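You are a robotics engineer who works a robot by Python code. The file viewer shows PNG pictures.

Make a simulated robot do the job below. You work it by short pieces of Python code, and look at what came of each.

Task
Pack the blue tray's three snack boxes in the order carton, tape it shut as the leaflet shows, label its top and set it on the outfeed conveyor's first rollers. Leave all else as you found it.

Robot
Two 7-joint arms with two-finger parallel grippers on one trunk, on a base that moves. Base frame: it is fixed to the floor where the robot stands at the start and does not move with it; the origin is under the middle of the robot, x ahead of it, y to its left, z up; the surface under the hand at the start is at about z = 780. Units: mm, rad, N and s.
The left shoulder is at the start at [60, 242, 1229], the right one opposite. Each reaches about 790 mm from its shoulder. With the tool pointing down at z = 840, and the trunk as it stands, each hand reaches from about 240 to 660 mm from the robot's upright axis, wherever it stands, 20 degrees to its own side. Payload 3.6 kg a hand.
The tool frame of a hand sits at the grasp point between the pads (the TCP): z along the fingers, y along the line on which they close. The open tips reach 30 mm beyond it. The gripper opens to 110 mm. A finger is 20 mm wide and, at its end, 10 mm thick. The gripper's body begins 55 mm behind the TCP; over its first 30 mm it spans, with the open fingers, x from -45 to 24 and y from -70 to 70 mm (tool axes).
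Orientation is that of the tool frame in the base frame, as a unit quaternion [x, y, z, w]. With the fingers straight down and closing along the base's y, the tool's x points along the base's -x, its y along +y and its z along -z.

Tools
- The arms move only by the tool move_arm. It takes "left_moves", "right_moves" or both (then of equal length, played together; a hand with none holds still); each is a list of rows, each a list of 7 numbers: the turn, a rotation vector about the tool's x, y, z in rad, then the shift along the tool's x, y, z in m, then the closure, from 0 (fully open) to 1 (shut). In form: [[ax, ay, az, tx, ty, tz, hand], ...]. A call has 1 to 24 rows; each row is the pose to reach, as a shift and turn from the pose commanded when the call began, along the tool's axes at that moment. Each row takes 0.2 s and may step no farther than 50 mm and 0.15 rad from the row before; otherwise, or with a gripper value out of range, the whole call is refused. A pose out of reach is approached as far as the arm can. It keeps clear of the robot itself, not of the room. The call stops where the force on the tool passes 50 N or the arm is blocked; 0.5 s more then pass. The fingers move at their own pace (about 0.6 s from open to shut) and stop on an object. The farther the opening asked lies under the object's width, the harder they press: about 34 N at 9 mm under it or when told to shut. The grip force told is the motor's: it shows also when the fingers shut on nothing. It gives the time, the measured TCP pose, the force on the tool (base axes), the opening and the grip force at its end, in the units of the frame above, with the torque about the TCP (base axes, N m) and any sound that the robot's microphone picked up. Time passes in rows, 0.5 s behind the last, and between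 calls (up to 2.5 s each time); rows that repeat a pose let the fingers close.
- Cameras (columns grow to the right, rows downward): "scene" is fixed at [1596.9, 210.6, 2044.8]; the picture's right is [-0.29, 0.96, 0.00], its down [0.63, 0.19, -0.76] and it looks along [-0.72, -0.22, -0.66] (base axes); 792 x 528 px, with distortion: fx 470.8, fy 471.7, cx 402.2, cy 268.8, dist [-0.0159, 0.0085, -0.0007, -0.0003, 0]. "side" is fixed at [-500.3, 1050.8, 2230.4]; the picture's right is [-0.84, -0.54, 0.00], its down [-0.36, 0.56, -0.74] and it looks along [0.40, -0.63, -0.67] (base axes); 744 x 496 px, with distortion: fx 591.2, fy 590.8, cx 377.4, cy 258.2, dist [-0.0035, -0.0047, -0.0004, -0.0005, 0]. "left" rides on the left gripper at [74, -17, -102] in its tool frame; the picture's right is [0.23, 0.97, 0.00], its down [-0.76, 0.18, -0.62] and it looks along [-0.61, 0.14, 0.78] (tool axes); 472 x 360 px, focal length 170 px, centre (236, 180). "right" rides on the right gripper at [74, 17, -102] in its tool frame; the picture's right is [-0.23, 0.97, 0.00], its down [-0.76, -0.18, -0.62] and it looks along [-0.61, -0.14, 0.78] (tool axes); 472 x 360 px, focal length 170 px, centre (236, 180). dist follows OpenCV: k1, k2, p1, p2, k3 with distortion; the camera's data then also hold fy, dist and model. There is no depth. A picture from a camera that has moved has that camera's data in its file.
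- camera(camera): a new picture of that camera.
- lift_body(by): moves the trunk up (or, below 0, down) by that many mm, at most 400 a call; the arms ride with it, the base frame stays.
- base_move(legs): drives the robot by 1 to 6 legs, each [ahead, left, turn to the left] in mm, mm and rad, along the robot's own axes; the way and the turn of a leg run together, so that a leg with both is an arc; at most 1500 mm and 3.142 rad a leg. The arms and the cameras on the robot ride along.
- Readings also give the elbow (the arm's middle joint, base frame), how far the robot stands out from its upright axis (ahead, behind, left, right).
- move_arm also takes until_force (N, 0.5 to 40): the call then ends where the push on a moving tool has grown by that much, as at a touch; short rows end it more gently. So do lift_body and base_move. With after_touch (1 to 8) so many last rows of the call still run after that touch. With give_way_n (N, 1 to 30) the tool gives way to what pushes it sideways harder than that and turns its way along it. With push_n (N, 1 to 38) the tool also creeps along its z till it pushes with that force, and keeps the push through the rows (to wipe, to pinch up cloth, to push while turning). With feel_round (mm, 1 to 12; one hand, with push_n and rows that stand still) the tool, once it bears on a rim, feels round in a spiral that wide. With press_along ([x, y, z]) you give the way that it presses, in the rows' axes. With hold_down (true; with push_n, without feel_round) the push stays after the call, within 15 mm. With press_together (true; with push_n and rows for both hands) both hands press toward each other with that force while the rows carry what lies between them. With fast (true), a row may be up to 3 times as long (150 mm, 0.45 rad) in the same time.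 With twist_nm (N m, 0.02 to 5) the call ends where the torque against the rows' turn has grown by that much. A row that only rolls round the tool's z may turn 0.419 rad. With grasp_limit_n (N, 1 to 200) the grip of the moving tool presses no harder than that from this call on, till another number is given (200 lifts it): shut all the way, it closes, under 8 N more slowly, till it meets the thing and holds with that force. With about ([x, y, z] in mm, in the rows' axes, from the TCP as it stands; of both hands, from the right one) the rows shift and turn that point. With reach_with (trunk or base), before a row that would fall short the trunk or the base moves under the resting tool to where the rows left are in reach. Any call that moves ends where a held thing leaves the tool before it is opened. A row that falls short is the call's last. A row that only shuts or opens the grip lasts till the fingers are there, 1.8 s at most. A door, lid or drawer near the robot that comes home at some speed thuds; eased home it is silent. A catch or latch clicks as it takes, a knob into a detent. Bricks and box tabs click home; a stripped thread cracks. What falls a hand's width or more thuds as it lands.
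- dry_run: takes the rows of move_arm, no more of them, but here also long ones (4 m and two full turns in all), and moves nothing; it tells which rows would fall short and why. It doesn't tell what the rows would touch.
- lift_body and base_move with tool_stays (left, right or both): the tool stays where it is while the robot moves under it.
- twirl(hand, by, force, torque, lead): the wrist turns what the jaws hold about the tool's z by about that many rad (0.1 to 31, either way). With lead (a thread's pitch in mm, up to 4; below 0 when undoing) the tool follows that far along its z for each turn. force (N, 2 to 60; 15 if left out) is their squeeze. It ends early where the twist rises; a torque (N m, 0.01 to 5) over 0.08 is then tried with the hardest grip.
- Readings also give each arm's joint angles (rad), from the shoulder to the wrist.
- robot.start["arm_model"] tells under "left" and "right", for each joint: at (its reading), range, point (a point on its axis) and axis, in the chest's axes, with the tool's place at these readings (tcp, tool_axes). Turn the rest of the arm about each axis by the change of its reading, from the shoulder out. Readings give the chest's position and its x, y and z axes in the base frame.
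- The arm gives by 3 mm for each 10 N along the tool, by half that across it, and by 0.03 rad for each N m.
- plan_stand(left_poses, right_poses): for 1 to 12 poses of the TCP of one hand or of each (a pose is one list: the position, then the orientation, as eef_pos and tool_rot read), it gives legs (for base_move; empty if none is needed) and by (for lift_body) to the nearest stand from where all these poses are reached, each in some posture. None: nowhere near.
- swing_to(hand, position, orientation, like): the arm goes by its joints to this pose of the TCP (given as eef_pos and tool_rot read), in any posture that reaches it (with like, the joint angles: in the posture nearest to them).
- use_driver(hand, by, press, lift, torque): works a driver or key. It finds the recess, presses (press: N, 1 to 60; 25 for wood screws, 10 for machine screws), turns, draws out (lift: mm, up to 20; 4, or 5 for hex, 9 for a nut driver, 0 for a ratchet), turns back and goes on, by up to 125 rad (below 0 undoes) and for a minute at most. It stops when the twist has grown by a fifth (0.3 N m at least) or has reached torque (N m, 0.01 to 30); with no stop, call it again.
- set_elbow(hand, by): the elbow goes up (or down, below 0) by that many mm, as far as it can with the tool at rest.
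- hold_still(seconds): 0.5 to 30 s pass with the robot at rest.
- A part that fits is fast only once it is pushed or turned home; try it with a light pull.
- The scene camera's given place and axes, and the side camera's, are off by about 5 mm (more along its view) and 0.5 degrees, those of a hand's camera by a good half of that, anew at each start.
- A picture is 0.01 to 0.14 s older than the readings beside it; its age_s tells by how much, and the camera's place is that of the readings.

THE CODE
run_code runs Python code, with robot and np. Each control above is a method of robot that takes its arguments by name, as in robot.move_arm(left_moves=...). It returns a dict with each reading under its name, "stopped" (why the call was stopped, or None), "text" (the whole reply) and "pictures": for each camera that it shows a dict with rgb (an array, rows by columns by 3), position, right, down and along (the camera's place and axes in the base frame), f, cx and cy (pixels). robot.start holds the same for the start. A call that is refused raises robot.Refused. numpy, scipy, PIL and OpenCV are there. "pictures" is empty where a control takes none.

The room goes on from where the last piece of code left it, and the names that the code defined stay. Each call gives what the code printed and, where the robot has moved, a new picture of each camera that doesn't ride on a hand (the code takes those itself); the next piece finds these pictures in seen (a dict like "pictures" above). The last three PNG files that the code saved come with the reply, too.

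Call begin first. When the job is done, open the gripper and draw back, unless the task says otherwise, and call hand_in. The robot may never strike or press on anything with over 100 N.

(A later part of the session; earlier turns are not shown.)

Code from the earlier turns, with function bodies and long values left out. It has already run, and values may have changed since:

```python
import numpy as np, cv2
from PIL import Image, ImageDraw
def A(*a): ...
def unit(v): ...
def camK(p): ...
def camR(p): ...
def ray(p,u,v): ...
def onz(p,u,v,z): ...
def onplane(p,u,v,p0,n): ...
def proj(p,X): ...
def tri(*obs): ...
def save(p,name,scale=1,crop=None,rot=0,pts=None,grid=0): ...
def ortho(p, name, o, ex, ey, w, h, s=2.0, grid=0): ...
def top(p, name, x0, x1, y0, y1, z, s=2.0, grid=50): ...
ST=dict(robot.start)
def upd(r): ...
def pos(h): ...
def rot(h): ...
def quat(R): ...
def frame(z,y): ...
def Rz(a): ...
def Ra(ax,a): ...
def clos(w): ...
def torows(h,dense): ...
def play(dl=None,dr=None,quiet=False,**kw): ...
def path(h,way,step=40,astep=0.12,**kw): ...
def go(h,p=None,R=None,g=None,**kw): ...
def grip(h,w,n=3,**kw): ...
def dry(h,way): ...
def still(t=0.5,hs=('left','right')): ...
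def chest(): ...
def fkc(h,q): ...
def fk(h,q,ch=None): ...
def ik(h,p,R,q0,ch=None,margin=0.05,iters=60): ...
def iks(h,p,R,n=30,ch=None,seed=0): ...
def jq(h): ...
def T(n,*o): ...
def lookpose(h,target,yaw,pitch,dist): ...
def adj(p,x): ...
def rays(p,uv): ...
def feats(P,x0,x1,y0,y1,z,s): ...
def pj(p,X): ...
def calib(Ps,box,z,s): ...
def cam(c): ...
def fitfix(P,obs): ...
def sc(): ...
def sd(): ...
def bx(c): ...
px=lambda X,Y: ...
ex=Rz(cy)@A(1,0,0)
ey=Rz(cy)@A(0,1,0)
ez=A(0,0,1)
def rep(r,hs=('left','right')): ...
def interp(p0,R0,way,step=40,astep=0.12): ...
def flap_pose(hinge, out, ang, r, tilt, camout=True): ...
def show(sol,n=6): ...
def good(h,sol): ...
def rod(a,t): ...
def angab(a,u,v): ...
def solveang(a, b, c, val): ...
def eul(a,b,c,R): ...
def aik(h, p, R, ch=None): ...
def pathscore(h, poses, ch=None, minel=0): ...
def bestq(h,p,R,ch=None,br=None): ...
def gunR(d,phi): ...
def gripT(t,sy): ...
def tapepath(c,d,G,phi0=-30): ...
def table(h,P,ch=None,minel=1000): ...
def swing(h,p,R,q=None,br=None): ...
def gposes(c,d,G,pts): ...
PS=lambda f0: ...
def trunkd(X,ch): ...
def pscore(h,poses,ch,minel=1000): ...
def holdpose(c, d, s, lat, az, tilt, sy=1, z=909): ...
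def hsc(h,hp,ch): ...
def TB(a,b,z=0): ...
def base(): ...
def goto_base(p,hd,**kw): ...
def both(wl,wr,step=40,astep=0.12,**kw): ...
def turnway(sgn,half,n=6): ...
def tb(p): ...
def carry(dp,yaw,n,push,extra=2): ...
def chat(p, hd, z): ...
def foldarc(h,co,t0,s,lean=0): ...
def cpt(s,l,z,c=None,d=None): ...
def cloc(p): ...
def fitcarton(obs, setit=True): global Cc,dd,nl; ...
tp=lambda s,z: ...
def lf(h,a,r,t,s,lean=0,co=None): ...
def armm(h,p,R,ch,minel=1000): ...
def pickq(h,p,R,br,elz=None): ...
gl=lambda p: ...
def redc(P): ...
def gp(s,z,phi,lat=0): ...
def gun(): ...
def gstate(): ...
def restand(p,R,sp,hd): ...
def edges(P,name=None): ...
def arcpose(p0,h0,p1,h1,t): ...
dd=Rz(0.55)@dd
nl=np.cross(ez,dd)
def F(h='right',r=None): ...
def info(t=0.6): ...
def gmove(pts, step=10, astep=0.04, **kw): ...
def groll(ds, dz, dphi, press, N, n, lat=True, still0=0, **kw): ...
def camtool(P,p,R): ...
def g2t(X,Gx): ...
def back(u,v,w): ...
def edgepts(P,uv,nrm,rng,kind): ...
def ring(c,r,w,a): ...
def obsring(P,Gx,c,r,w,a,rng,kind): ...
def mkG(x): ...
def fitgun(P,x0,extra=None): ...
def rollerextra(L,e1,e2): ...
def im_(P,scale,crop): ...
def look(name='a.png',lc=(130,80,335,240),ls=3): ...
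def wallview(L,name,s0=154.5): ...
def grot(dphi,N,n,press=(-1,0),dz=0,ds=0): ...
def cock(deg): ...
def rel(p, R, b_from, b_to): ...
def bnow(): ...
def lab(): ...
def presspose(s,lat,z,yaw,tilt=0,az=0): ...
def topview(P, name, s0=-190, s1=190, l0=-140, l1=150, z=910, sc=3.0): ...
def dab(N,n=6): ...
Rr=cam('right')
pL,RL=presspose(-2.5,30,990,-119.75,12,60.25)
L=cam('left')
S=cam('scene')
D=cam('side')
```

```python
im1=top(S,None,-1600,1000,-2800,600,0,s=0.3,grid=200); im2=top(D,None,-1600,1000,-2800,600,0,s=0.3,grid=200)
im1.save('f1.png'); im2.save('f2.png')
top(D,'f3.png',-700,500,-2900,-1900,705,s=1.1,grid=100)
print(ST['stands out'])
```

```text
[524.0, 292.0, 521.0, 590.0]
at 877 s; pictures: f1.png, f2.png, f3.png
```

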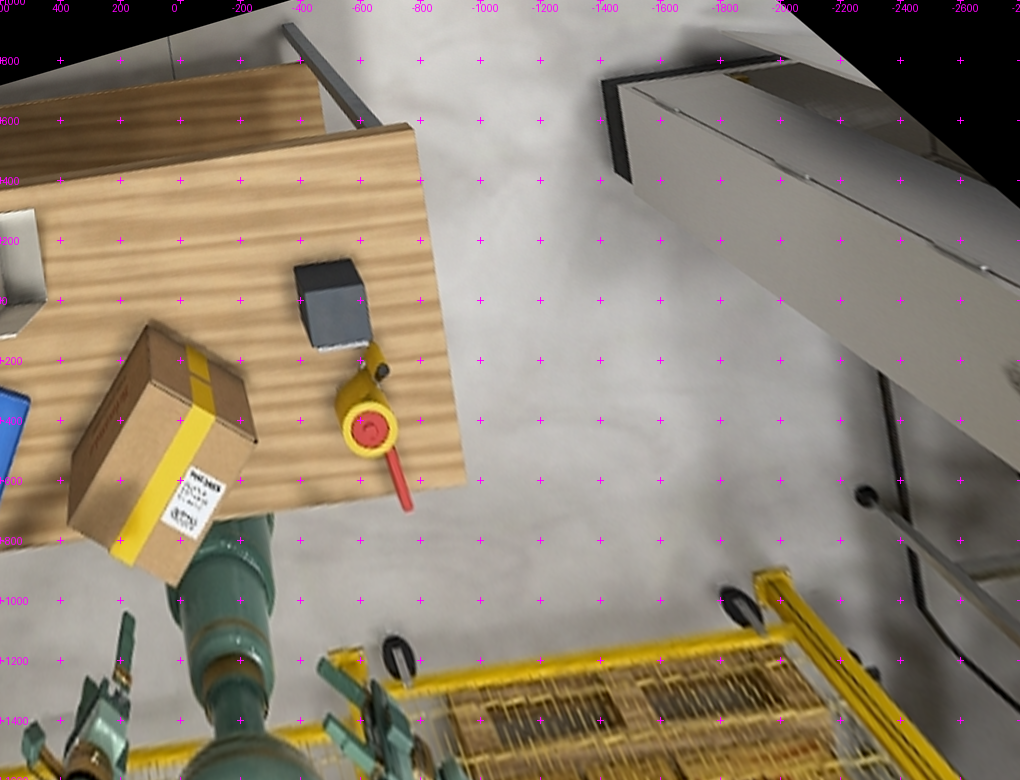

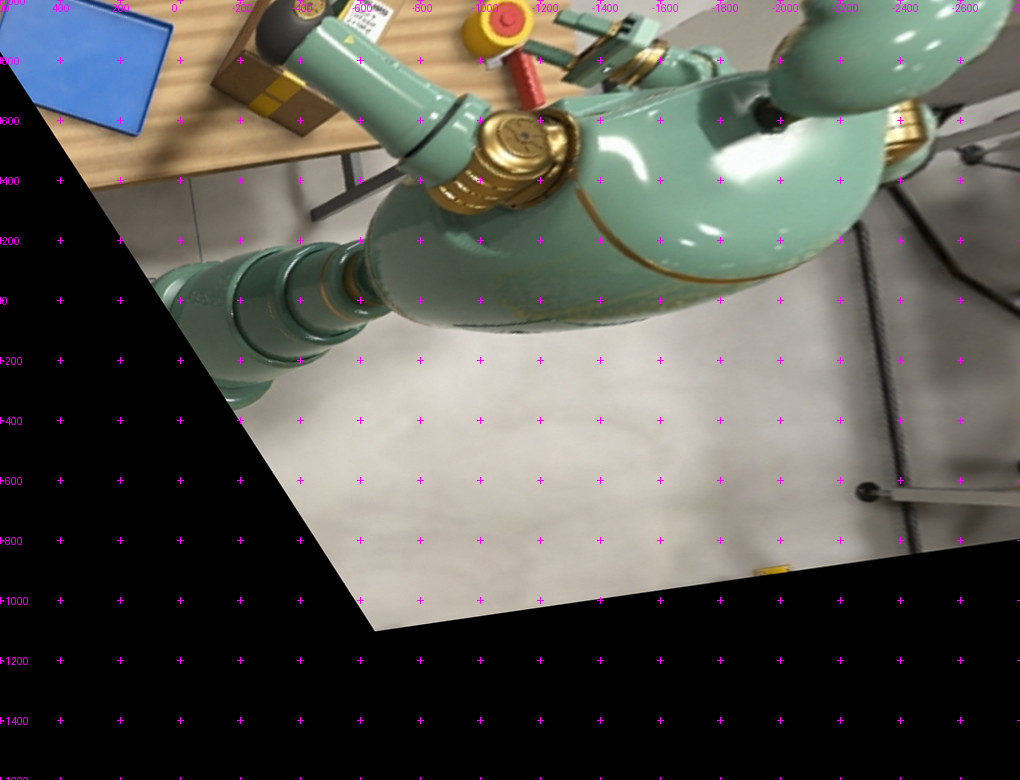

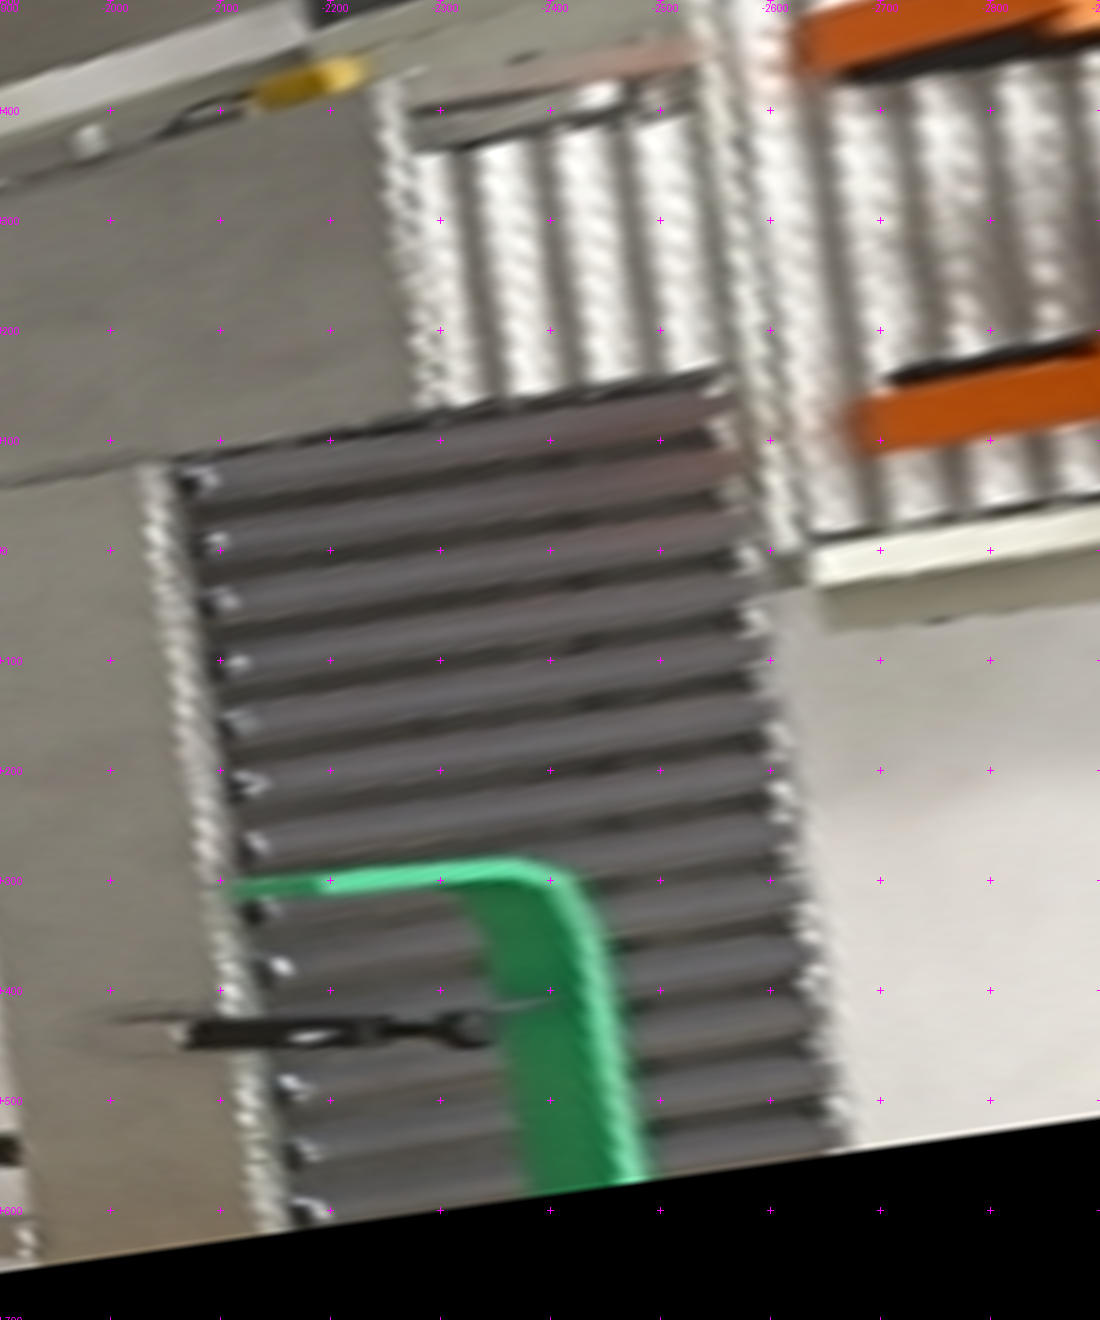

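```python
def sq(c,az,z,sep=338):
    # two hands at the end walls of a carton centred at c whose width axis points along az
    f=Rz(az)@A(1,0,0); l=np.cross(ez,f); c=A(c[0],c[1],z)
    return (c+l*sep/2,frame(-ez,f)),(c-l*sep/2,frame(-ez,-f))
Cn=cpt(-3,-2,0)
for a,b,hd_ in((-400,-330,45),(-390,-360,50),(-400,-300,40)):
    for z in(1200,1280,1350):
        ch=chat(TB(a,b),hd_,z); P_=[sq(Cn,60.25,zz,sp) for zz,sp in((1000,400),(885,400),(885,338),(960,338))]
        print('pick',a,b,hd_,z,pscore('left',[p[0] for p in P_],ch,950).round(2),pscore('right',[p[1] for p in P_],ch,950).round(2))
for dist in(520,560,600):
    for z in(1100,1150,1200,1280):
        ch=chat(TB(-792,-2440+dist),-81.5,z); P_=[sq(TB(-792,-2440),-81.5,zz,sp) for zz,sp in((900,338),(805,338),(805,380),(900,380))]
        print('put',dist,z,pscore('left',[p[0] for p in P_],ch,850).round(2),pscore('right',[p[1] for p in P_],ch,850).round(2))
print(jq('left'),jq('right'))
```

```text
pick -400 -330 45 1200 [0.61 0.49] [0.74 0.78]
pick -400 -330 45 1280 [0.72 0.51] [0.58 0.58]
pick -400 -330 45 1350 [0.82 0.56] [0.07 0.07]
pick -390 -360 50 1200 [0.7  0.61] [0.73 0.78]
pick -390 -360 50 1280 [0.85 0.62] [0.64 0.64]
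pick -390 -360 50 1350 [0.67 0.67] [0.2 0.2]
pick -400 -300 40 1200 [0.46 0.4 ] [0.74 0.78]
pick -400 -300 40 1280 [0.57 0.39] [0.56 0.56]
pick -400 -300 40 1350 [0.73 0.42] [0.02 0.02]
put 520 1100 [0.71 0.76] [0.71 0.76]
put 520 1150 [0.86 0.72] [0.86 0.72]
put 520 1200 [0.9 0.7] [0.9 0.7]
put 520 1280 [0.55 0.55] [0.55 0.55]
put 560 1100 [0.74 0.79] [0.74 0.79]
put 560 1150 [0.78 0.78] [0.78 0.78]
put 560 1200 [0.66 0.66] [0.66 0.66]
put 560 1280 [0.17 0.17] [0.17 0.17]
put 600 1100 [0.58 0.58] [0.58 0.58]
put 600 1150 [0.48 0.48] [0.48 0.48]
put 600 1200 [0.32 0.32] [0.32 0.32]
put 600 1280 [-9. -9.] [-9. -9.]
[ 1.388  0.822 -1.386  1.717 -2.117  1.876  1.248] [-0.044  1.122 -0.632  2.334 -2.234  0.093 -1.784]
at 877 s; pictures: none, as the robot has not moved
```

```python
goto_base(TB(-760,-200)[:2],5)
b=bnow(); c=A(b[0],b[1],0)+Rz(b[2])@A(450,0,0)
(pl,Rl),(pr,Rr_)=sq(c,b[2],1080,400)
go('left',pl,Rl,clos(80))
q=pickq('right',pr,Rr_,0,1200)
swing('right',pr,Rr_,q); grip('right',80)
print(ST['stands out'],jq('left'),jq('right'))
```

```text
L p [  59.4  109.5 1109.6] F [ 0.  -0.4 -1.2] T [-0.03  0.    0.03] w 109.9 g 0.1 el [-144.2  326.8 1286.6]
R p [ -27.4 -257.1 1081.7] F [ 0.1 -0.1  0. ] T [ 0.02  0.02 -0.01] w 59.9 g 0.1 el [-284.2 -654.5 1185.1]
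  base [-370.    -144.5      0.086] aim [-371.09  -146.138] 0.08726646259971647
L p [  62.9   92.  1079.8] F [ 1.  -0.2 -1.2] T [ 0.   -0.03  0.  ] w 81.8 g 0.0 el [-129.5  311.6 1269.4]
  pick [ 1.04  0.66 -1.01  1.78  2.01 -2.31  0.22] 0.55 [ -73. -532. 1207.]
R p [  96.5 -305.1 1081.1] F [-0.9 -0.5  0. ] T [ 0.   -0.01  0.  ] w 59.9 g 0.2 el [ -68.2 -534.5 1216.4]
  q [ 1.077  0.67  -1.051  1.784  2.009 -2.269  0.206]
R p [  95.7 -305.8 1079.8] F [ 1.1  0.1 -0.1] T [ 0.02 -0.01 -0.04] w 79.6 g 0.1 el [ -68.2 -534.5 1216.4]
[508.0, 321.0, 499.0, 492.0] [ 1.333  0.738 -1.405  1.791 -2.41   1.936  1.981] [ 1.075  0.672 -1.051  1.785  2.009 -2.267  0.204]
at 889 s; pictures: scene, side
```

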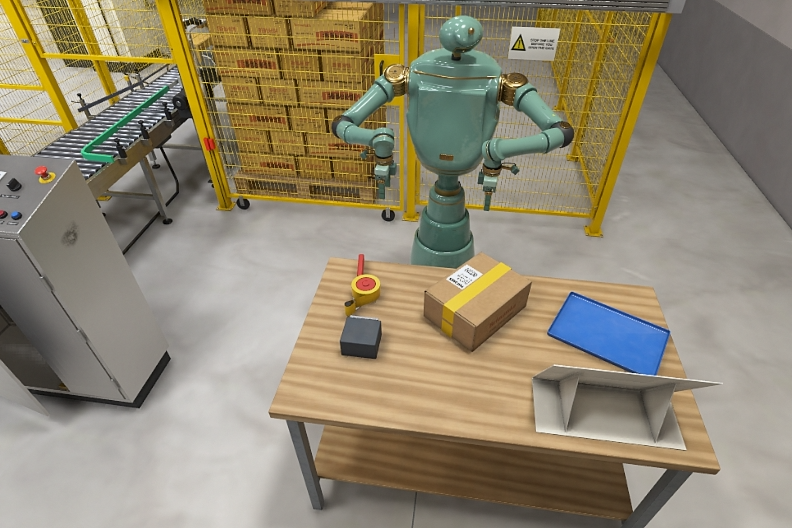

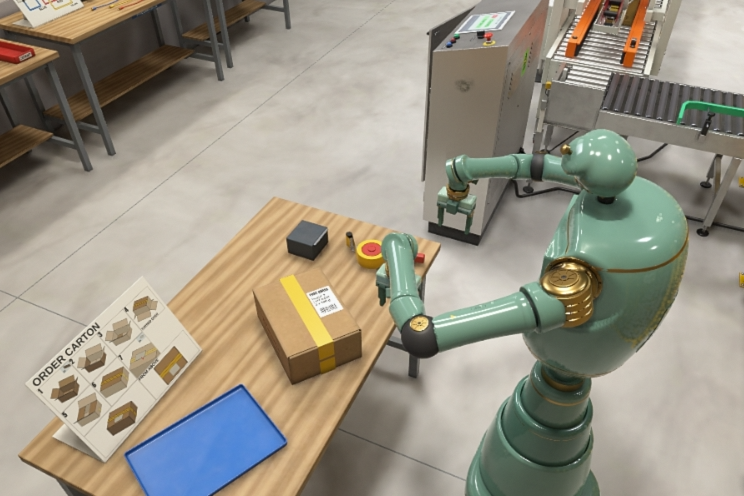

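```python
D=cam('side'); save(D,'d.png',4,(10,255,380,470))
goto_base(TB(-800,-300)[:2],-81.5)
goto_base(TB(-810,-1500)[:2],-81.5)
print(tb(A(*base()[:2],0)))
b=bnow(); f=Rz(b[2])@A(1,0,0); l=np.cross(ez,f)
Rlook=frame(f*np.sin(np.radians(100))-ez*np.cos(np.radians(100)),-l)
c0=A(b[0],b[1],0)
dry('right',[(c0+f*620-l*200+ez*1280,Rlook,None)]); bestq('right',c0+f*620-l*200+ez*1280,Rlook);
```

```text
L p [-142.2 -671.5 1079.5] F [-0.6  0.3  0.1] T [ 0.02 -0.03 -0.03] w 79.6 g 0.1 el [  64.1 -465.3 1270.9]
R p [-536.  -724.9 1080.8] F [ 0.5 -0.3  0.4] T [0.01 0.02 0.02] w 79.6 g 0.0 el [-776.  -570.2 1213.6]
  base [-399.    -247.      -1.441] aim [-395.87  -250.952] -1.4224433403753787
L p [   43.9 -1855.6  1079.2] F [-0.8 -0.5 -0.2] T [ 0.02 -0.02 -0.02] w 79.6 g 0.1 el [  249.1 -1646.   1270.5]
R p [ -349.7 -1917.7  1079.1] F [ 0.3 -0.4 -0.2] T [0.02 0.   0.01] w 79.6 g 0.0 el [ -592.8 -1767.6  1213.2]
  base [ -223.8   -1438.9      -1.415] aim [ -228.389 -1439.249] -1.4224433403753787
[ -805.41  -1500.333     0.   ]
dry: every row is in reach
  br 0 m0.66 [ 0.61  0.32 -0.42  1.85 -0.22 -0.82 -2.14] el [ -513. -1707.  1098.] elz (np.float64(1073.0), np.float64(1437.0))
  br 1 m0.54 [ 1.29  0.77 -1.44  1.85  2.32  1.27  1.35] el [ -615. -1773.  1263.] elz (np.float64(1073.0), np.float64(1437.0))
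at 910 s; pictures: scene, side, d.png
```

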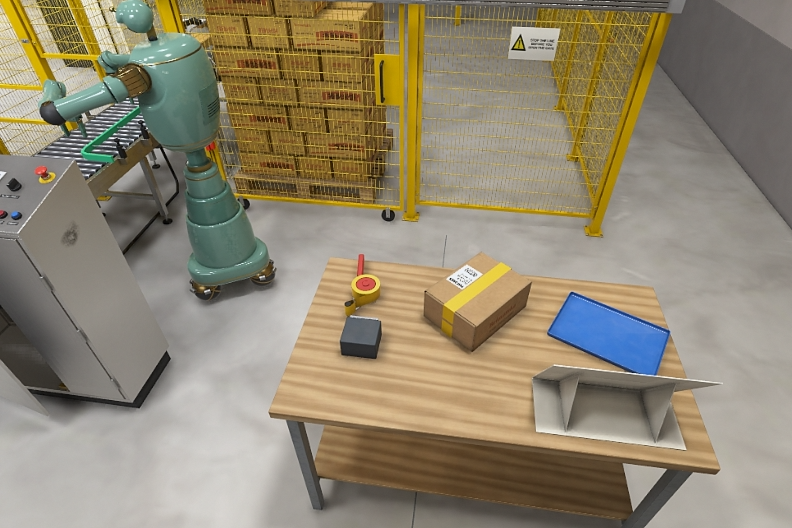

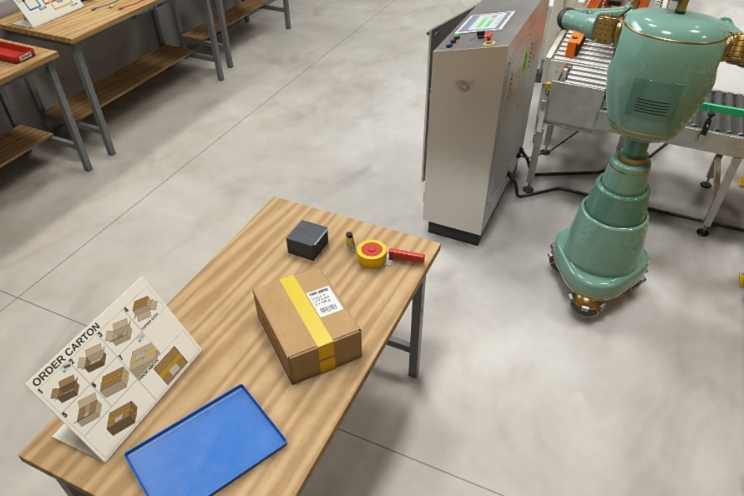

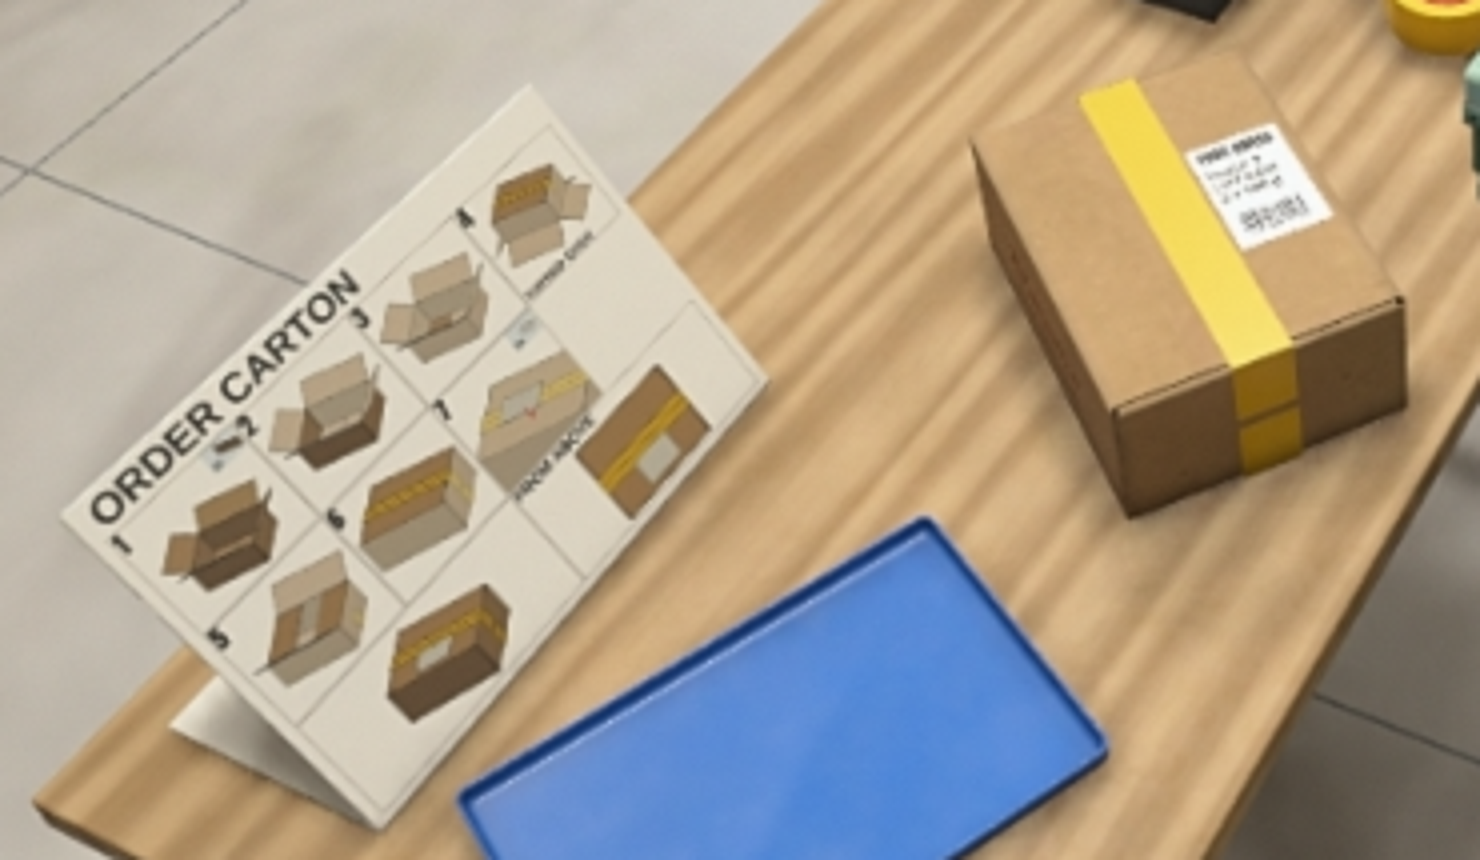

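```python
RH0=(pos('right').copy(),rot('right').copy(),jq('right').copy())
Rlook=frame(f*np.sin(np.radians(75))-ez*np.cos(np.radians(75)),-l)
go('right',c0+f*600-l*150+ez*1250,Rlook,0.)
K1=cam('right'); save(K1,'k1.png',3,(0,0,472,260),grid=20)
Rlook2=frame(f*np.sin(np.radians(105))-ez*np.cos(np.radians(105)),-l)
go('right',c0+f*620-l*200+ez*1400,Rlook2,0.)
K2=cam('right'); save(K2,'k2.png',3,(0,0,472,260),grid=20)
```

```text
R p [ -279.3 -2054.2  1252. ] F [0.  0.  0.4] T [-0.02  0.01 -0.02] w 109.9 g 0.1 el [ -582.9 -1793.4  1272.7]
R p [ -323.4 -2081.9  1399.9] F [ 0.4 -0.3  0. ] T [0.   0.03 0.02] w 109.9 g 0.1 el [ -613.4 -1780.3  1305.1]
at 918 s; pictures: scene, side, k1.png, k2.png
```

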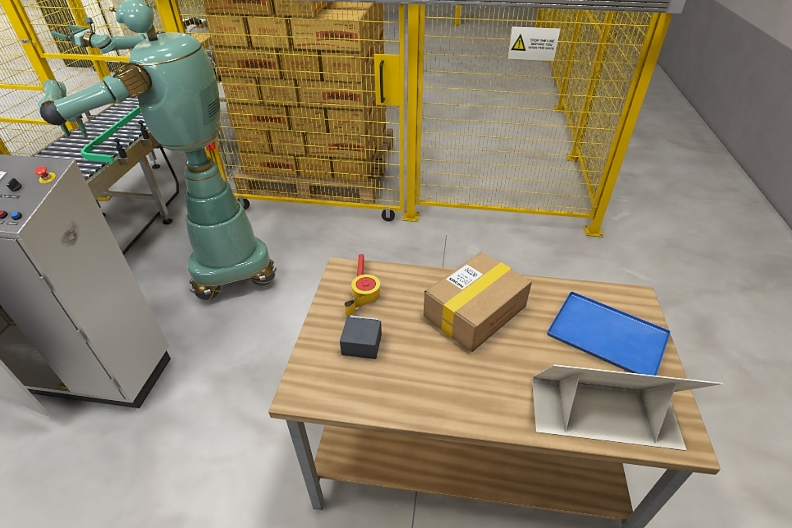

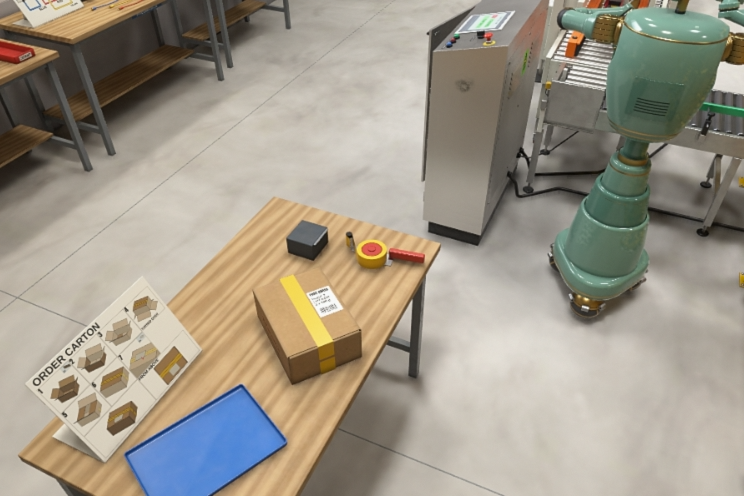

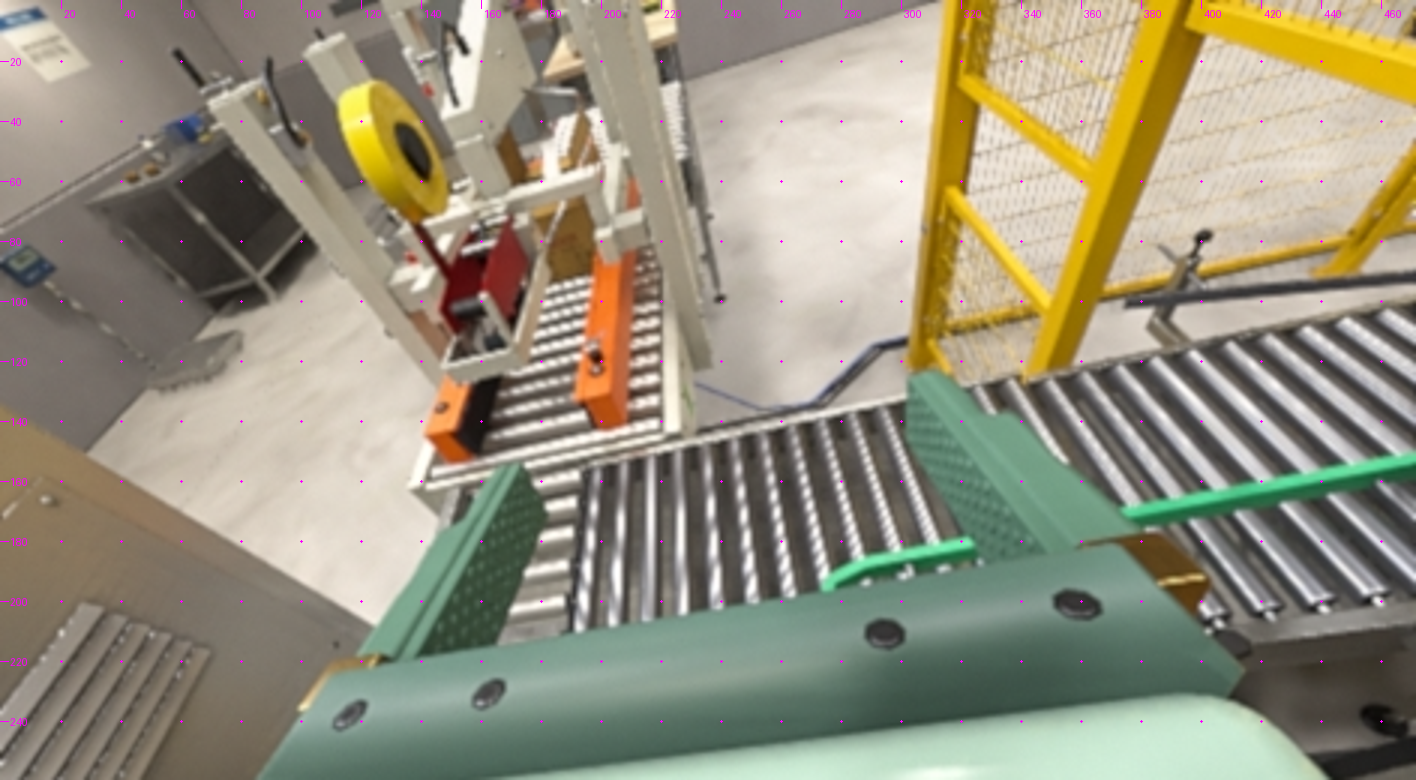

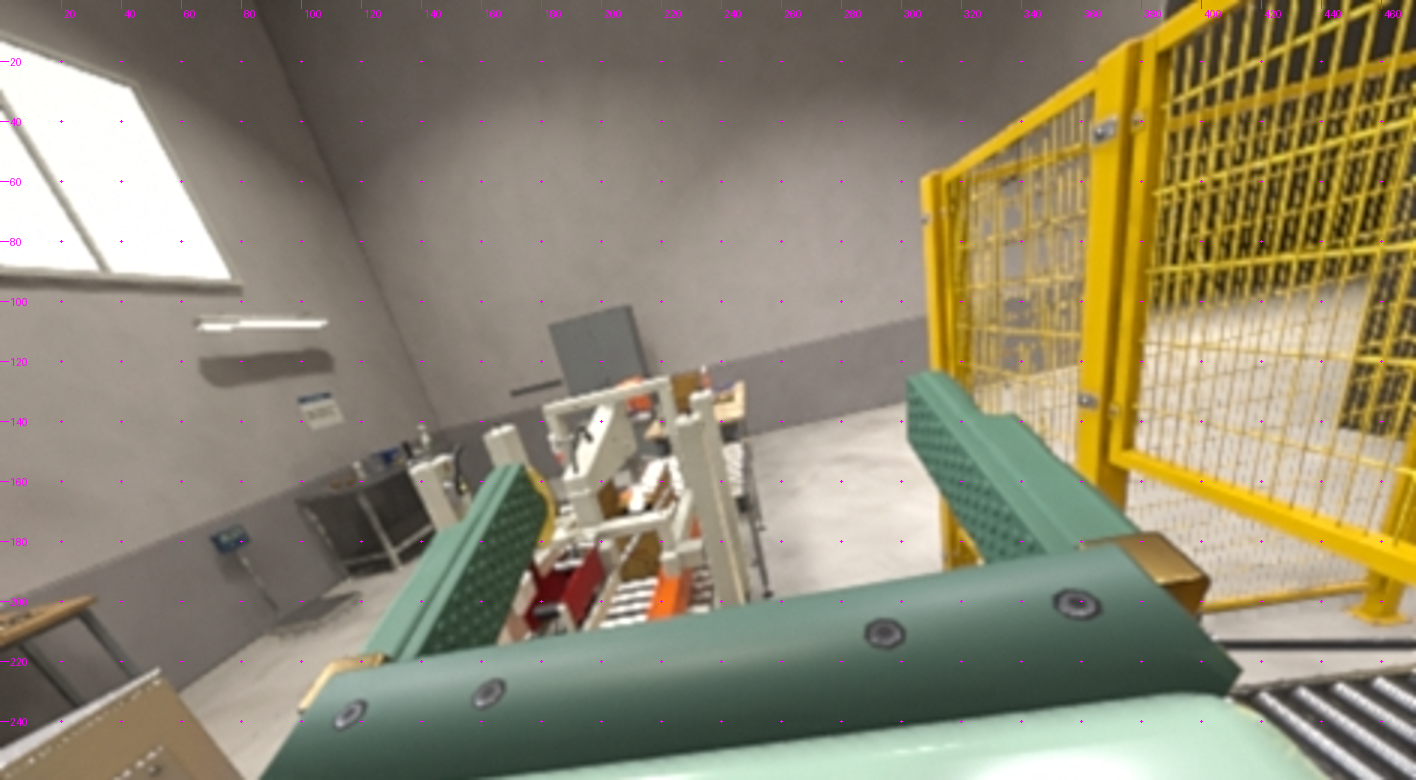

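```python
Rl3=frame(f*np.sin(np.radians(60))-ez*np.cos(np.radians(60)),-l)
go('right',c0+f*560-l*100+ez*1180,Rl3,0.)
goto_base(TB(-815,-1800)[:2],-81.5)
b=bnow(); f=Rz(b[2])@A(1,0,0); l=np.cross(ez,f); c0=A(b[0],b[1],0)
K3=cam('right'); save(K3,'k1.png',3,(0,0,472,240),grid=20)
dry('right',[(TB(-680,-2330,1050),Rl3,None)])
go('right',TB(-680,-2330,1050),Rl3)
K4=cam('right'); save(K4,'k2.png',3,(0,0,472,240),grid=20)
print(ST['stands out'])
```

```text
R p [ -237.7 -2007.1  1179.9] F [ 0.4 -0.6  0.8] T [0.04 0.   0.  ] w 109.9 g 0.1 el [ -547.  -1798.2  1240.4]
L p [   74.8 -2158.   1079.5] F [-0.4  0.1 -0.8] T [0.03 0.01 0.04] w 79.6 g 0.1 el [  281.5 -1951.   1269.7]
R p [ -206.9 -2308.7  1179.4] F [-0.7  0.7 -0.5] T [0.01 0.02 0.  ] w 109.9 g 0.0 el [ -515.3 -2095.6  1241.5]
  base [ -186.6   -1742.7      -1.427] aim [ -188.991 -1736.693] -1.4224433403753787
dry: every row is in reach
R p [   18.  -2243.4  1052.6] F [-20.3  -5.5   7.9] T [ 0.46 -0.89  0.51] w 106.9 g 0.0 el [ -298.  -2058.7  1182.6]
[559.0, 317.0, 502.0, 304.0]
at 929 s; pictures: scene, side, k1.png, k2.png
```

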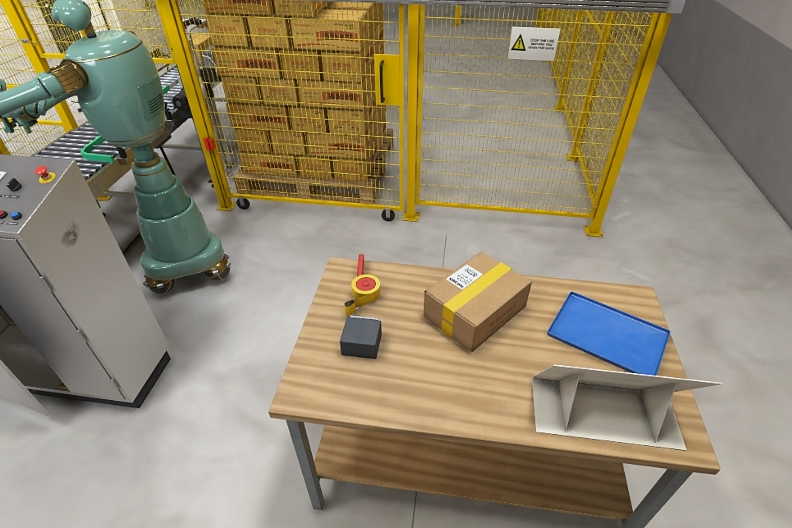

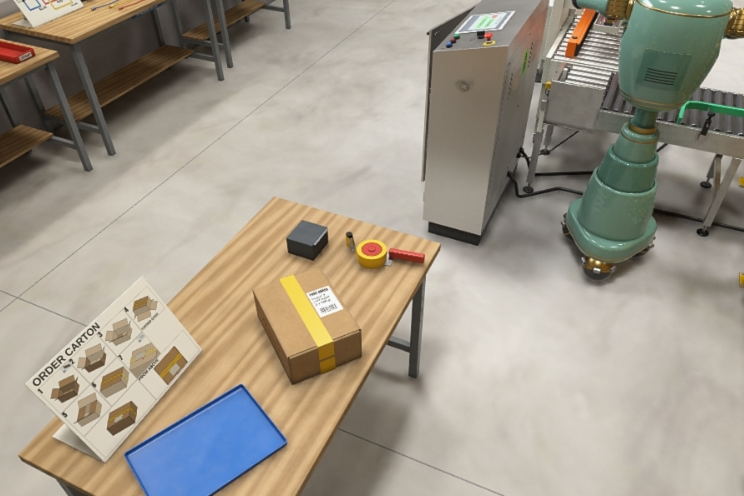

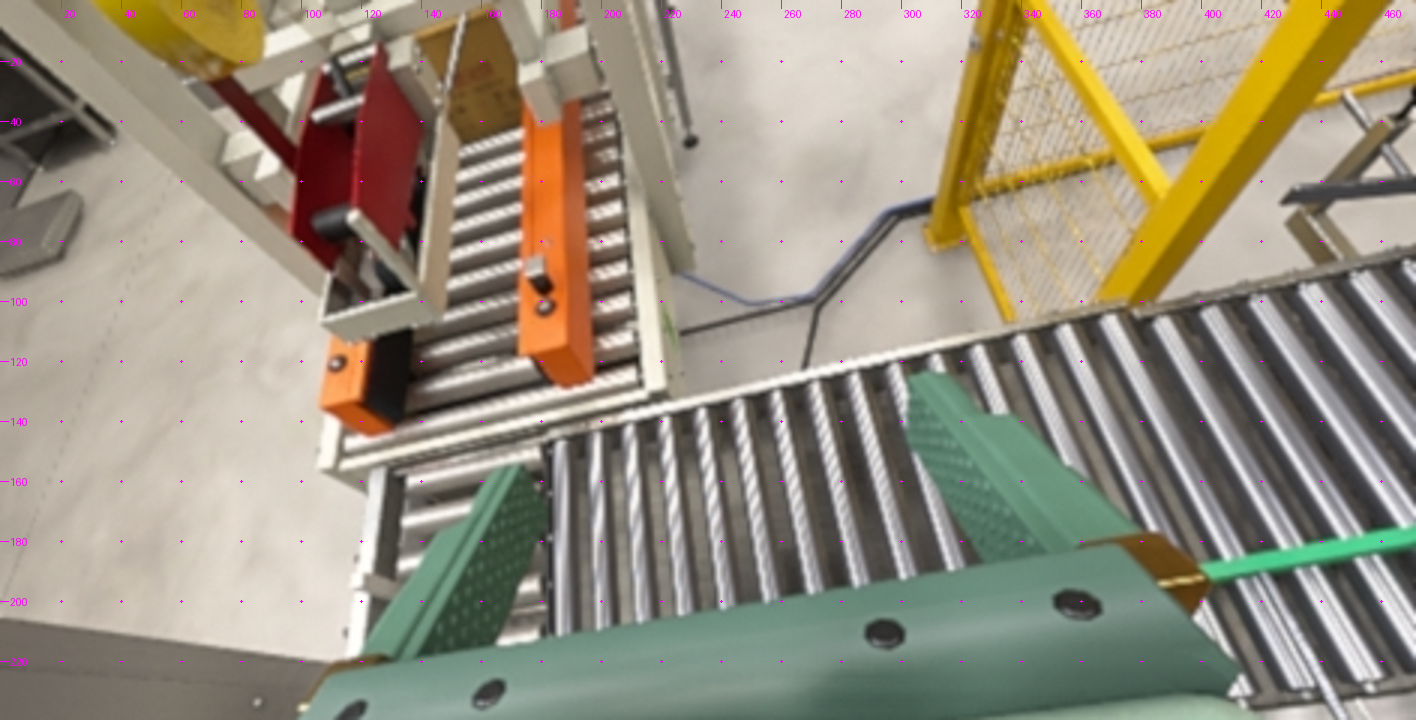

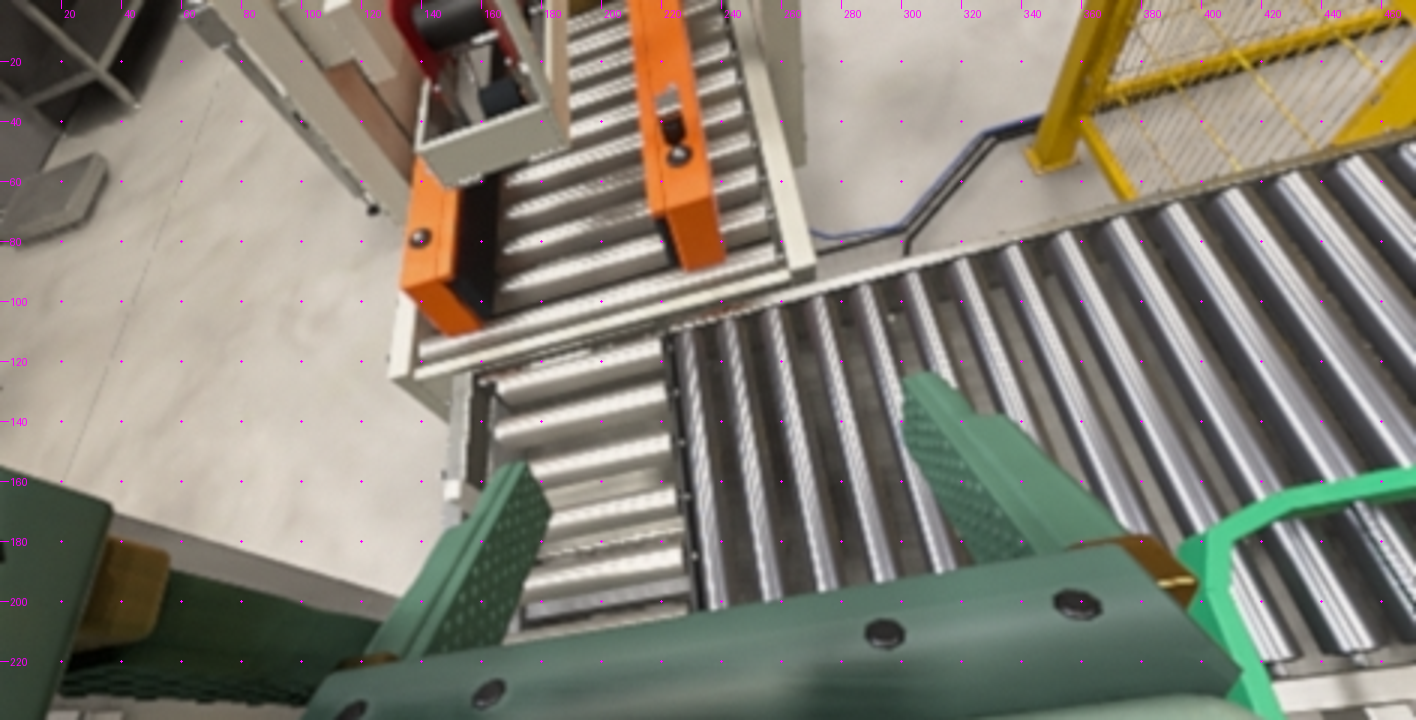

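```python
p=pos('right')
path('right',[(p+A(-40,-12,22),None,None),(p+A(-170,-50,60),None,None)],step=25)
still(0.6)
print(rot('left').round(2))
```

```text
R p [ -145.8 -2291.   1113.2] F [-0.1  0.7  0.2] T [ 0.    0.02 -0.03] w 109.8 g 0.1 el [ -458.7 -2097.   1205.9]
L p [   75.4 -2158.2  1079.6] F [ 0.2 -0.3  0.3] T [-0.04  0.   -0.03] w 79.7 g 0.0 el [  282.2 -1951.6  1271.5]
R p [ -146.2 -2290.   1113.2] F [ 0.7 -0.1  0.1] T [-0.01  0.02  0.02] w 109.8 g 0.0 el [ -458.7 -2097.   1205.9]
[[ 0.99  0.15  0.  ]
 [ 0.15 -0.99 -0.  ]
 [-0.    0.   -1.  ]]
at 933 s; pictures: scene, side
```

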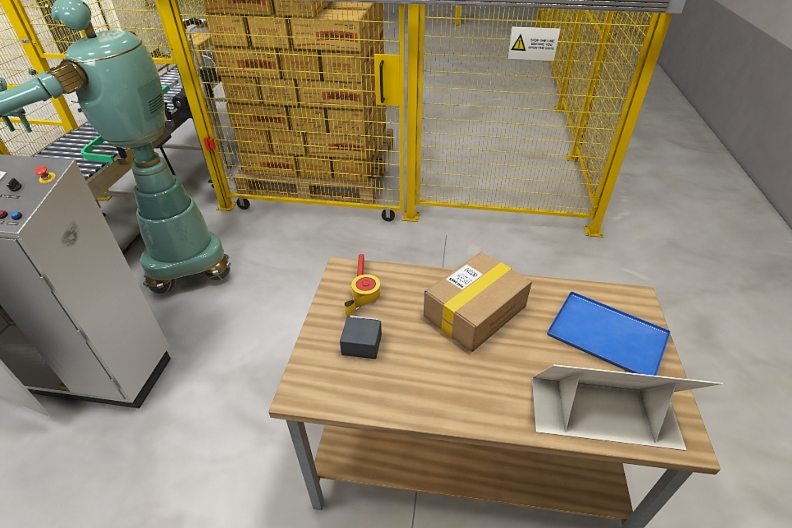

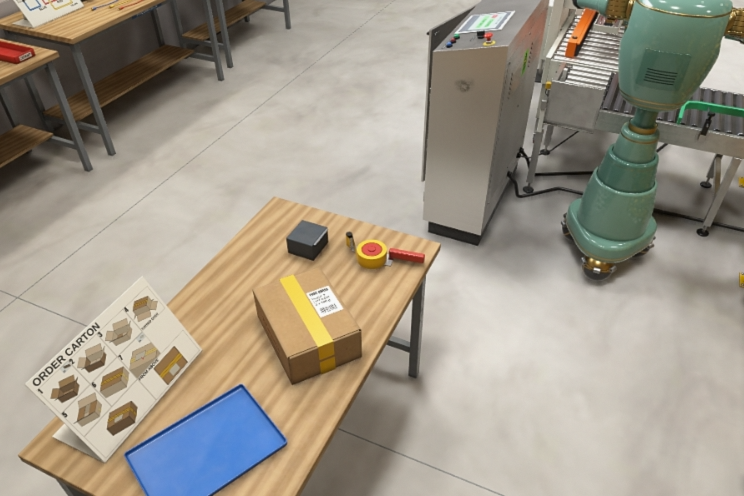

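```python
K5=cam('right')
(pl,Rl),(pr,Rr_)=sq(c0+f*450,b[2],1080,400)
dry('right',[(c0+f*540-l*200+ez*1130,Rl3,None),(pr,Rr_,None)])
path('right',[(c0+f*540-l*200+ez*1130,Rl3,None),(pr,Rr_,clos(80))])
print(jq('right'))
K6=cam('right'); K7=cam('left')
def tbview(P,z,a0=-1150,a1=-300,b0=-2750,b1=-2080,sc=0.85):
    # forward (-b) up, +a to the left
    im=Image.fromarray(ortho(P,None,TB(a1,b0,z),-ex,ey,a1-a0,b1-b0,sc)); d=ImageDraw.Draw(im)
    for a in range(-1100,a1,100):
        d.text(((a1-a)*sc-12,2),str(a),fill=(255,0,255))
        for bb in range(-2700,b1,100):
            X=(a1-a)*sc;Y=(bb-b0)*sc; d.line([X-4,Y,X+4,Y],fill=(255,0,255)); d.line([X,Y-4,X,Y+4],fill=(255,0,255))
    for bb in range(-2700,b1,100): d.text((2,(bb-b0)*sc-5),str(bb),fill=(255,0,255))
    return im
W=Image.new('RGB',(1450,1140))
for i,P in enumerate((K4,K5,K6,K7)): W.paste(tbview(P,705),((i%2)*725,(i//2)*570))
W.save('c.png'); save(K6,'k1.png',3,(0,0,472,240),grid=20); save(K7,'k2.png',3,(0,0,472,240),grid=20)
```

```text
dry: every row is in reach
R p [ -319.7 -2216.6  1080.1] F [ 0.1  1.  -0.3] T [0.02 0.01 0.  ] w 79.6 g 0.1 el [ -571.3 -2072.7  1248.5]
[ 1.232  0.73  -1.26   1.791  2.    -2.061  0.131]
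at 940 s; pictures: scene, side, c.png, k1.png, k2.png
```

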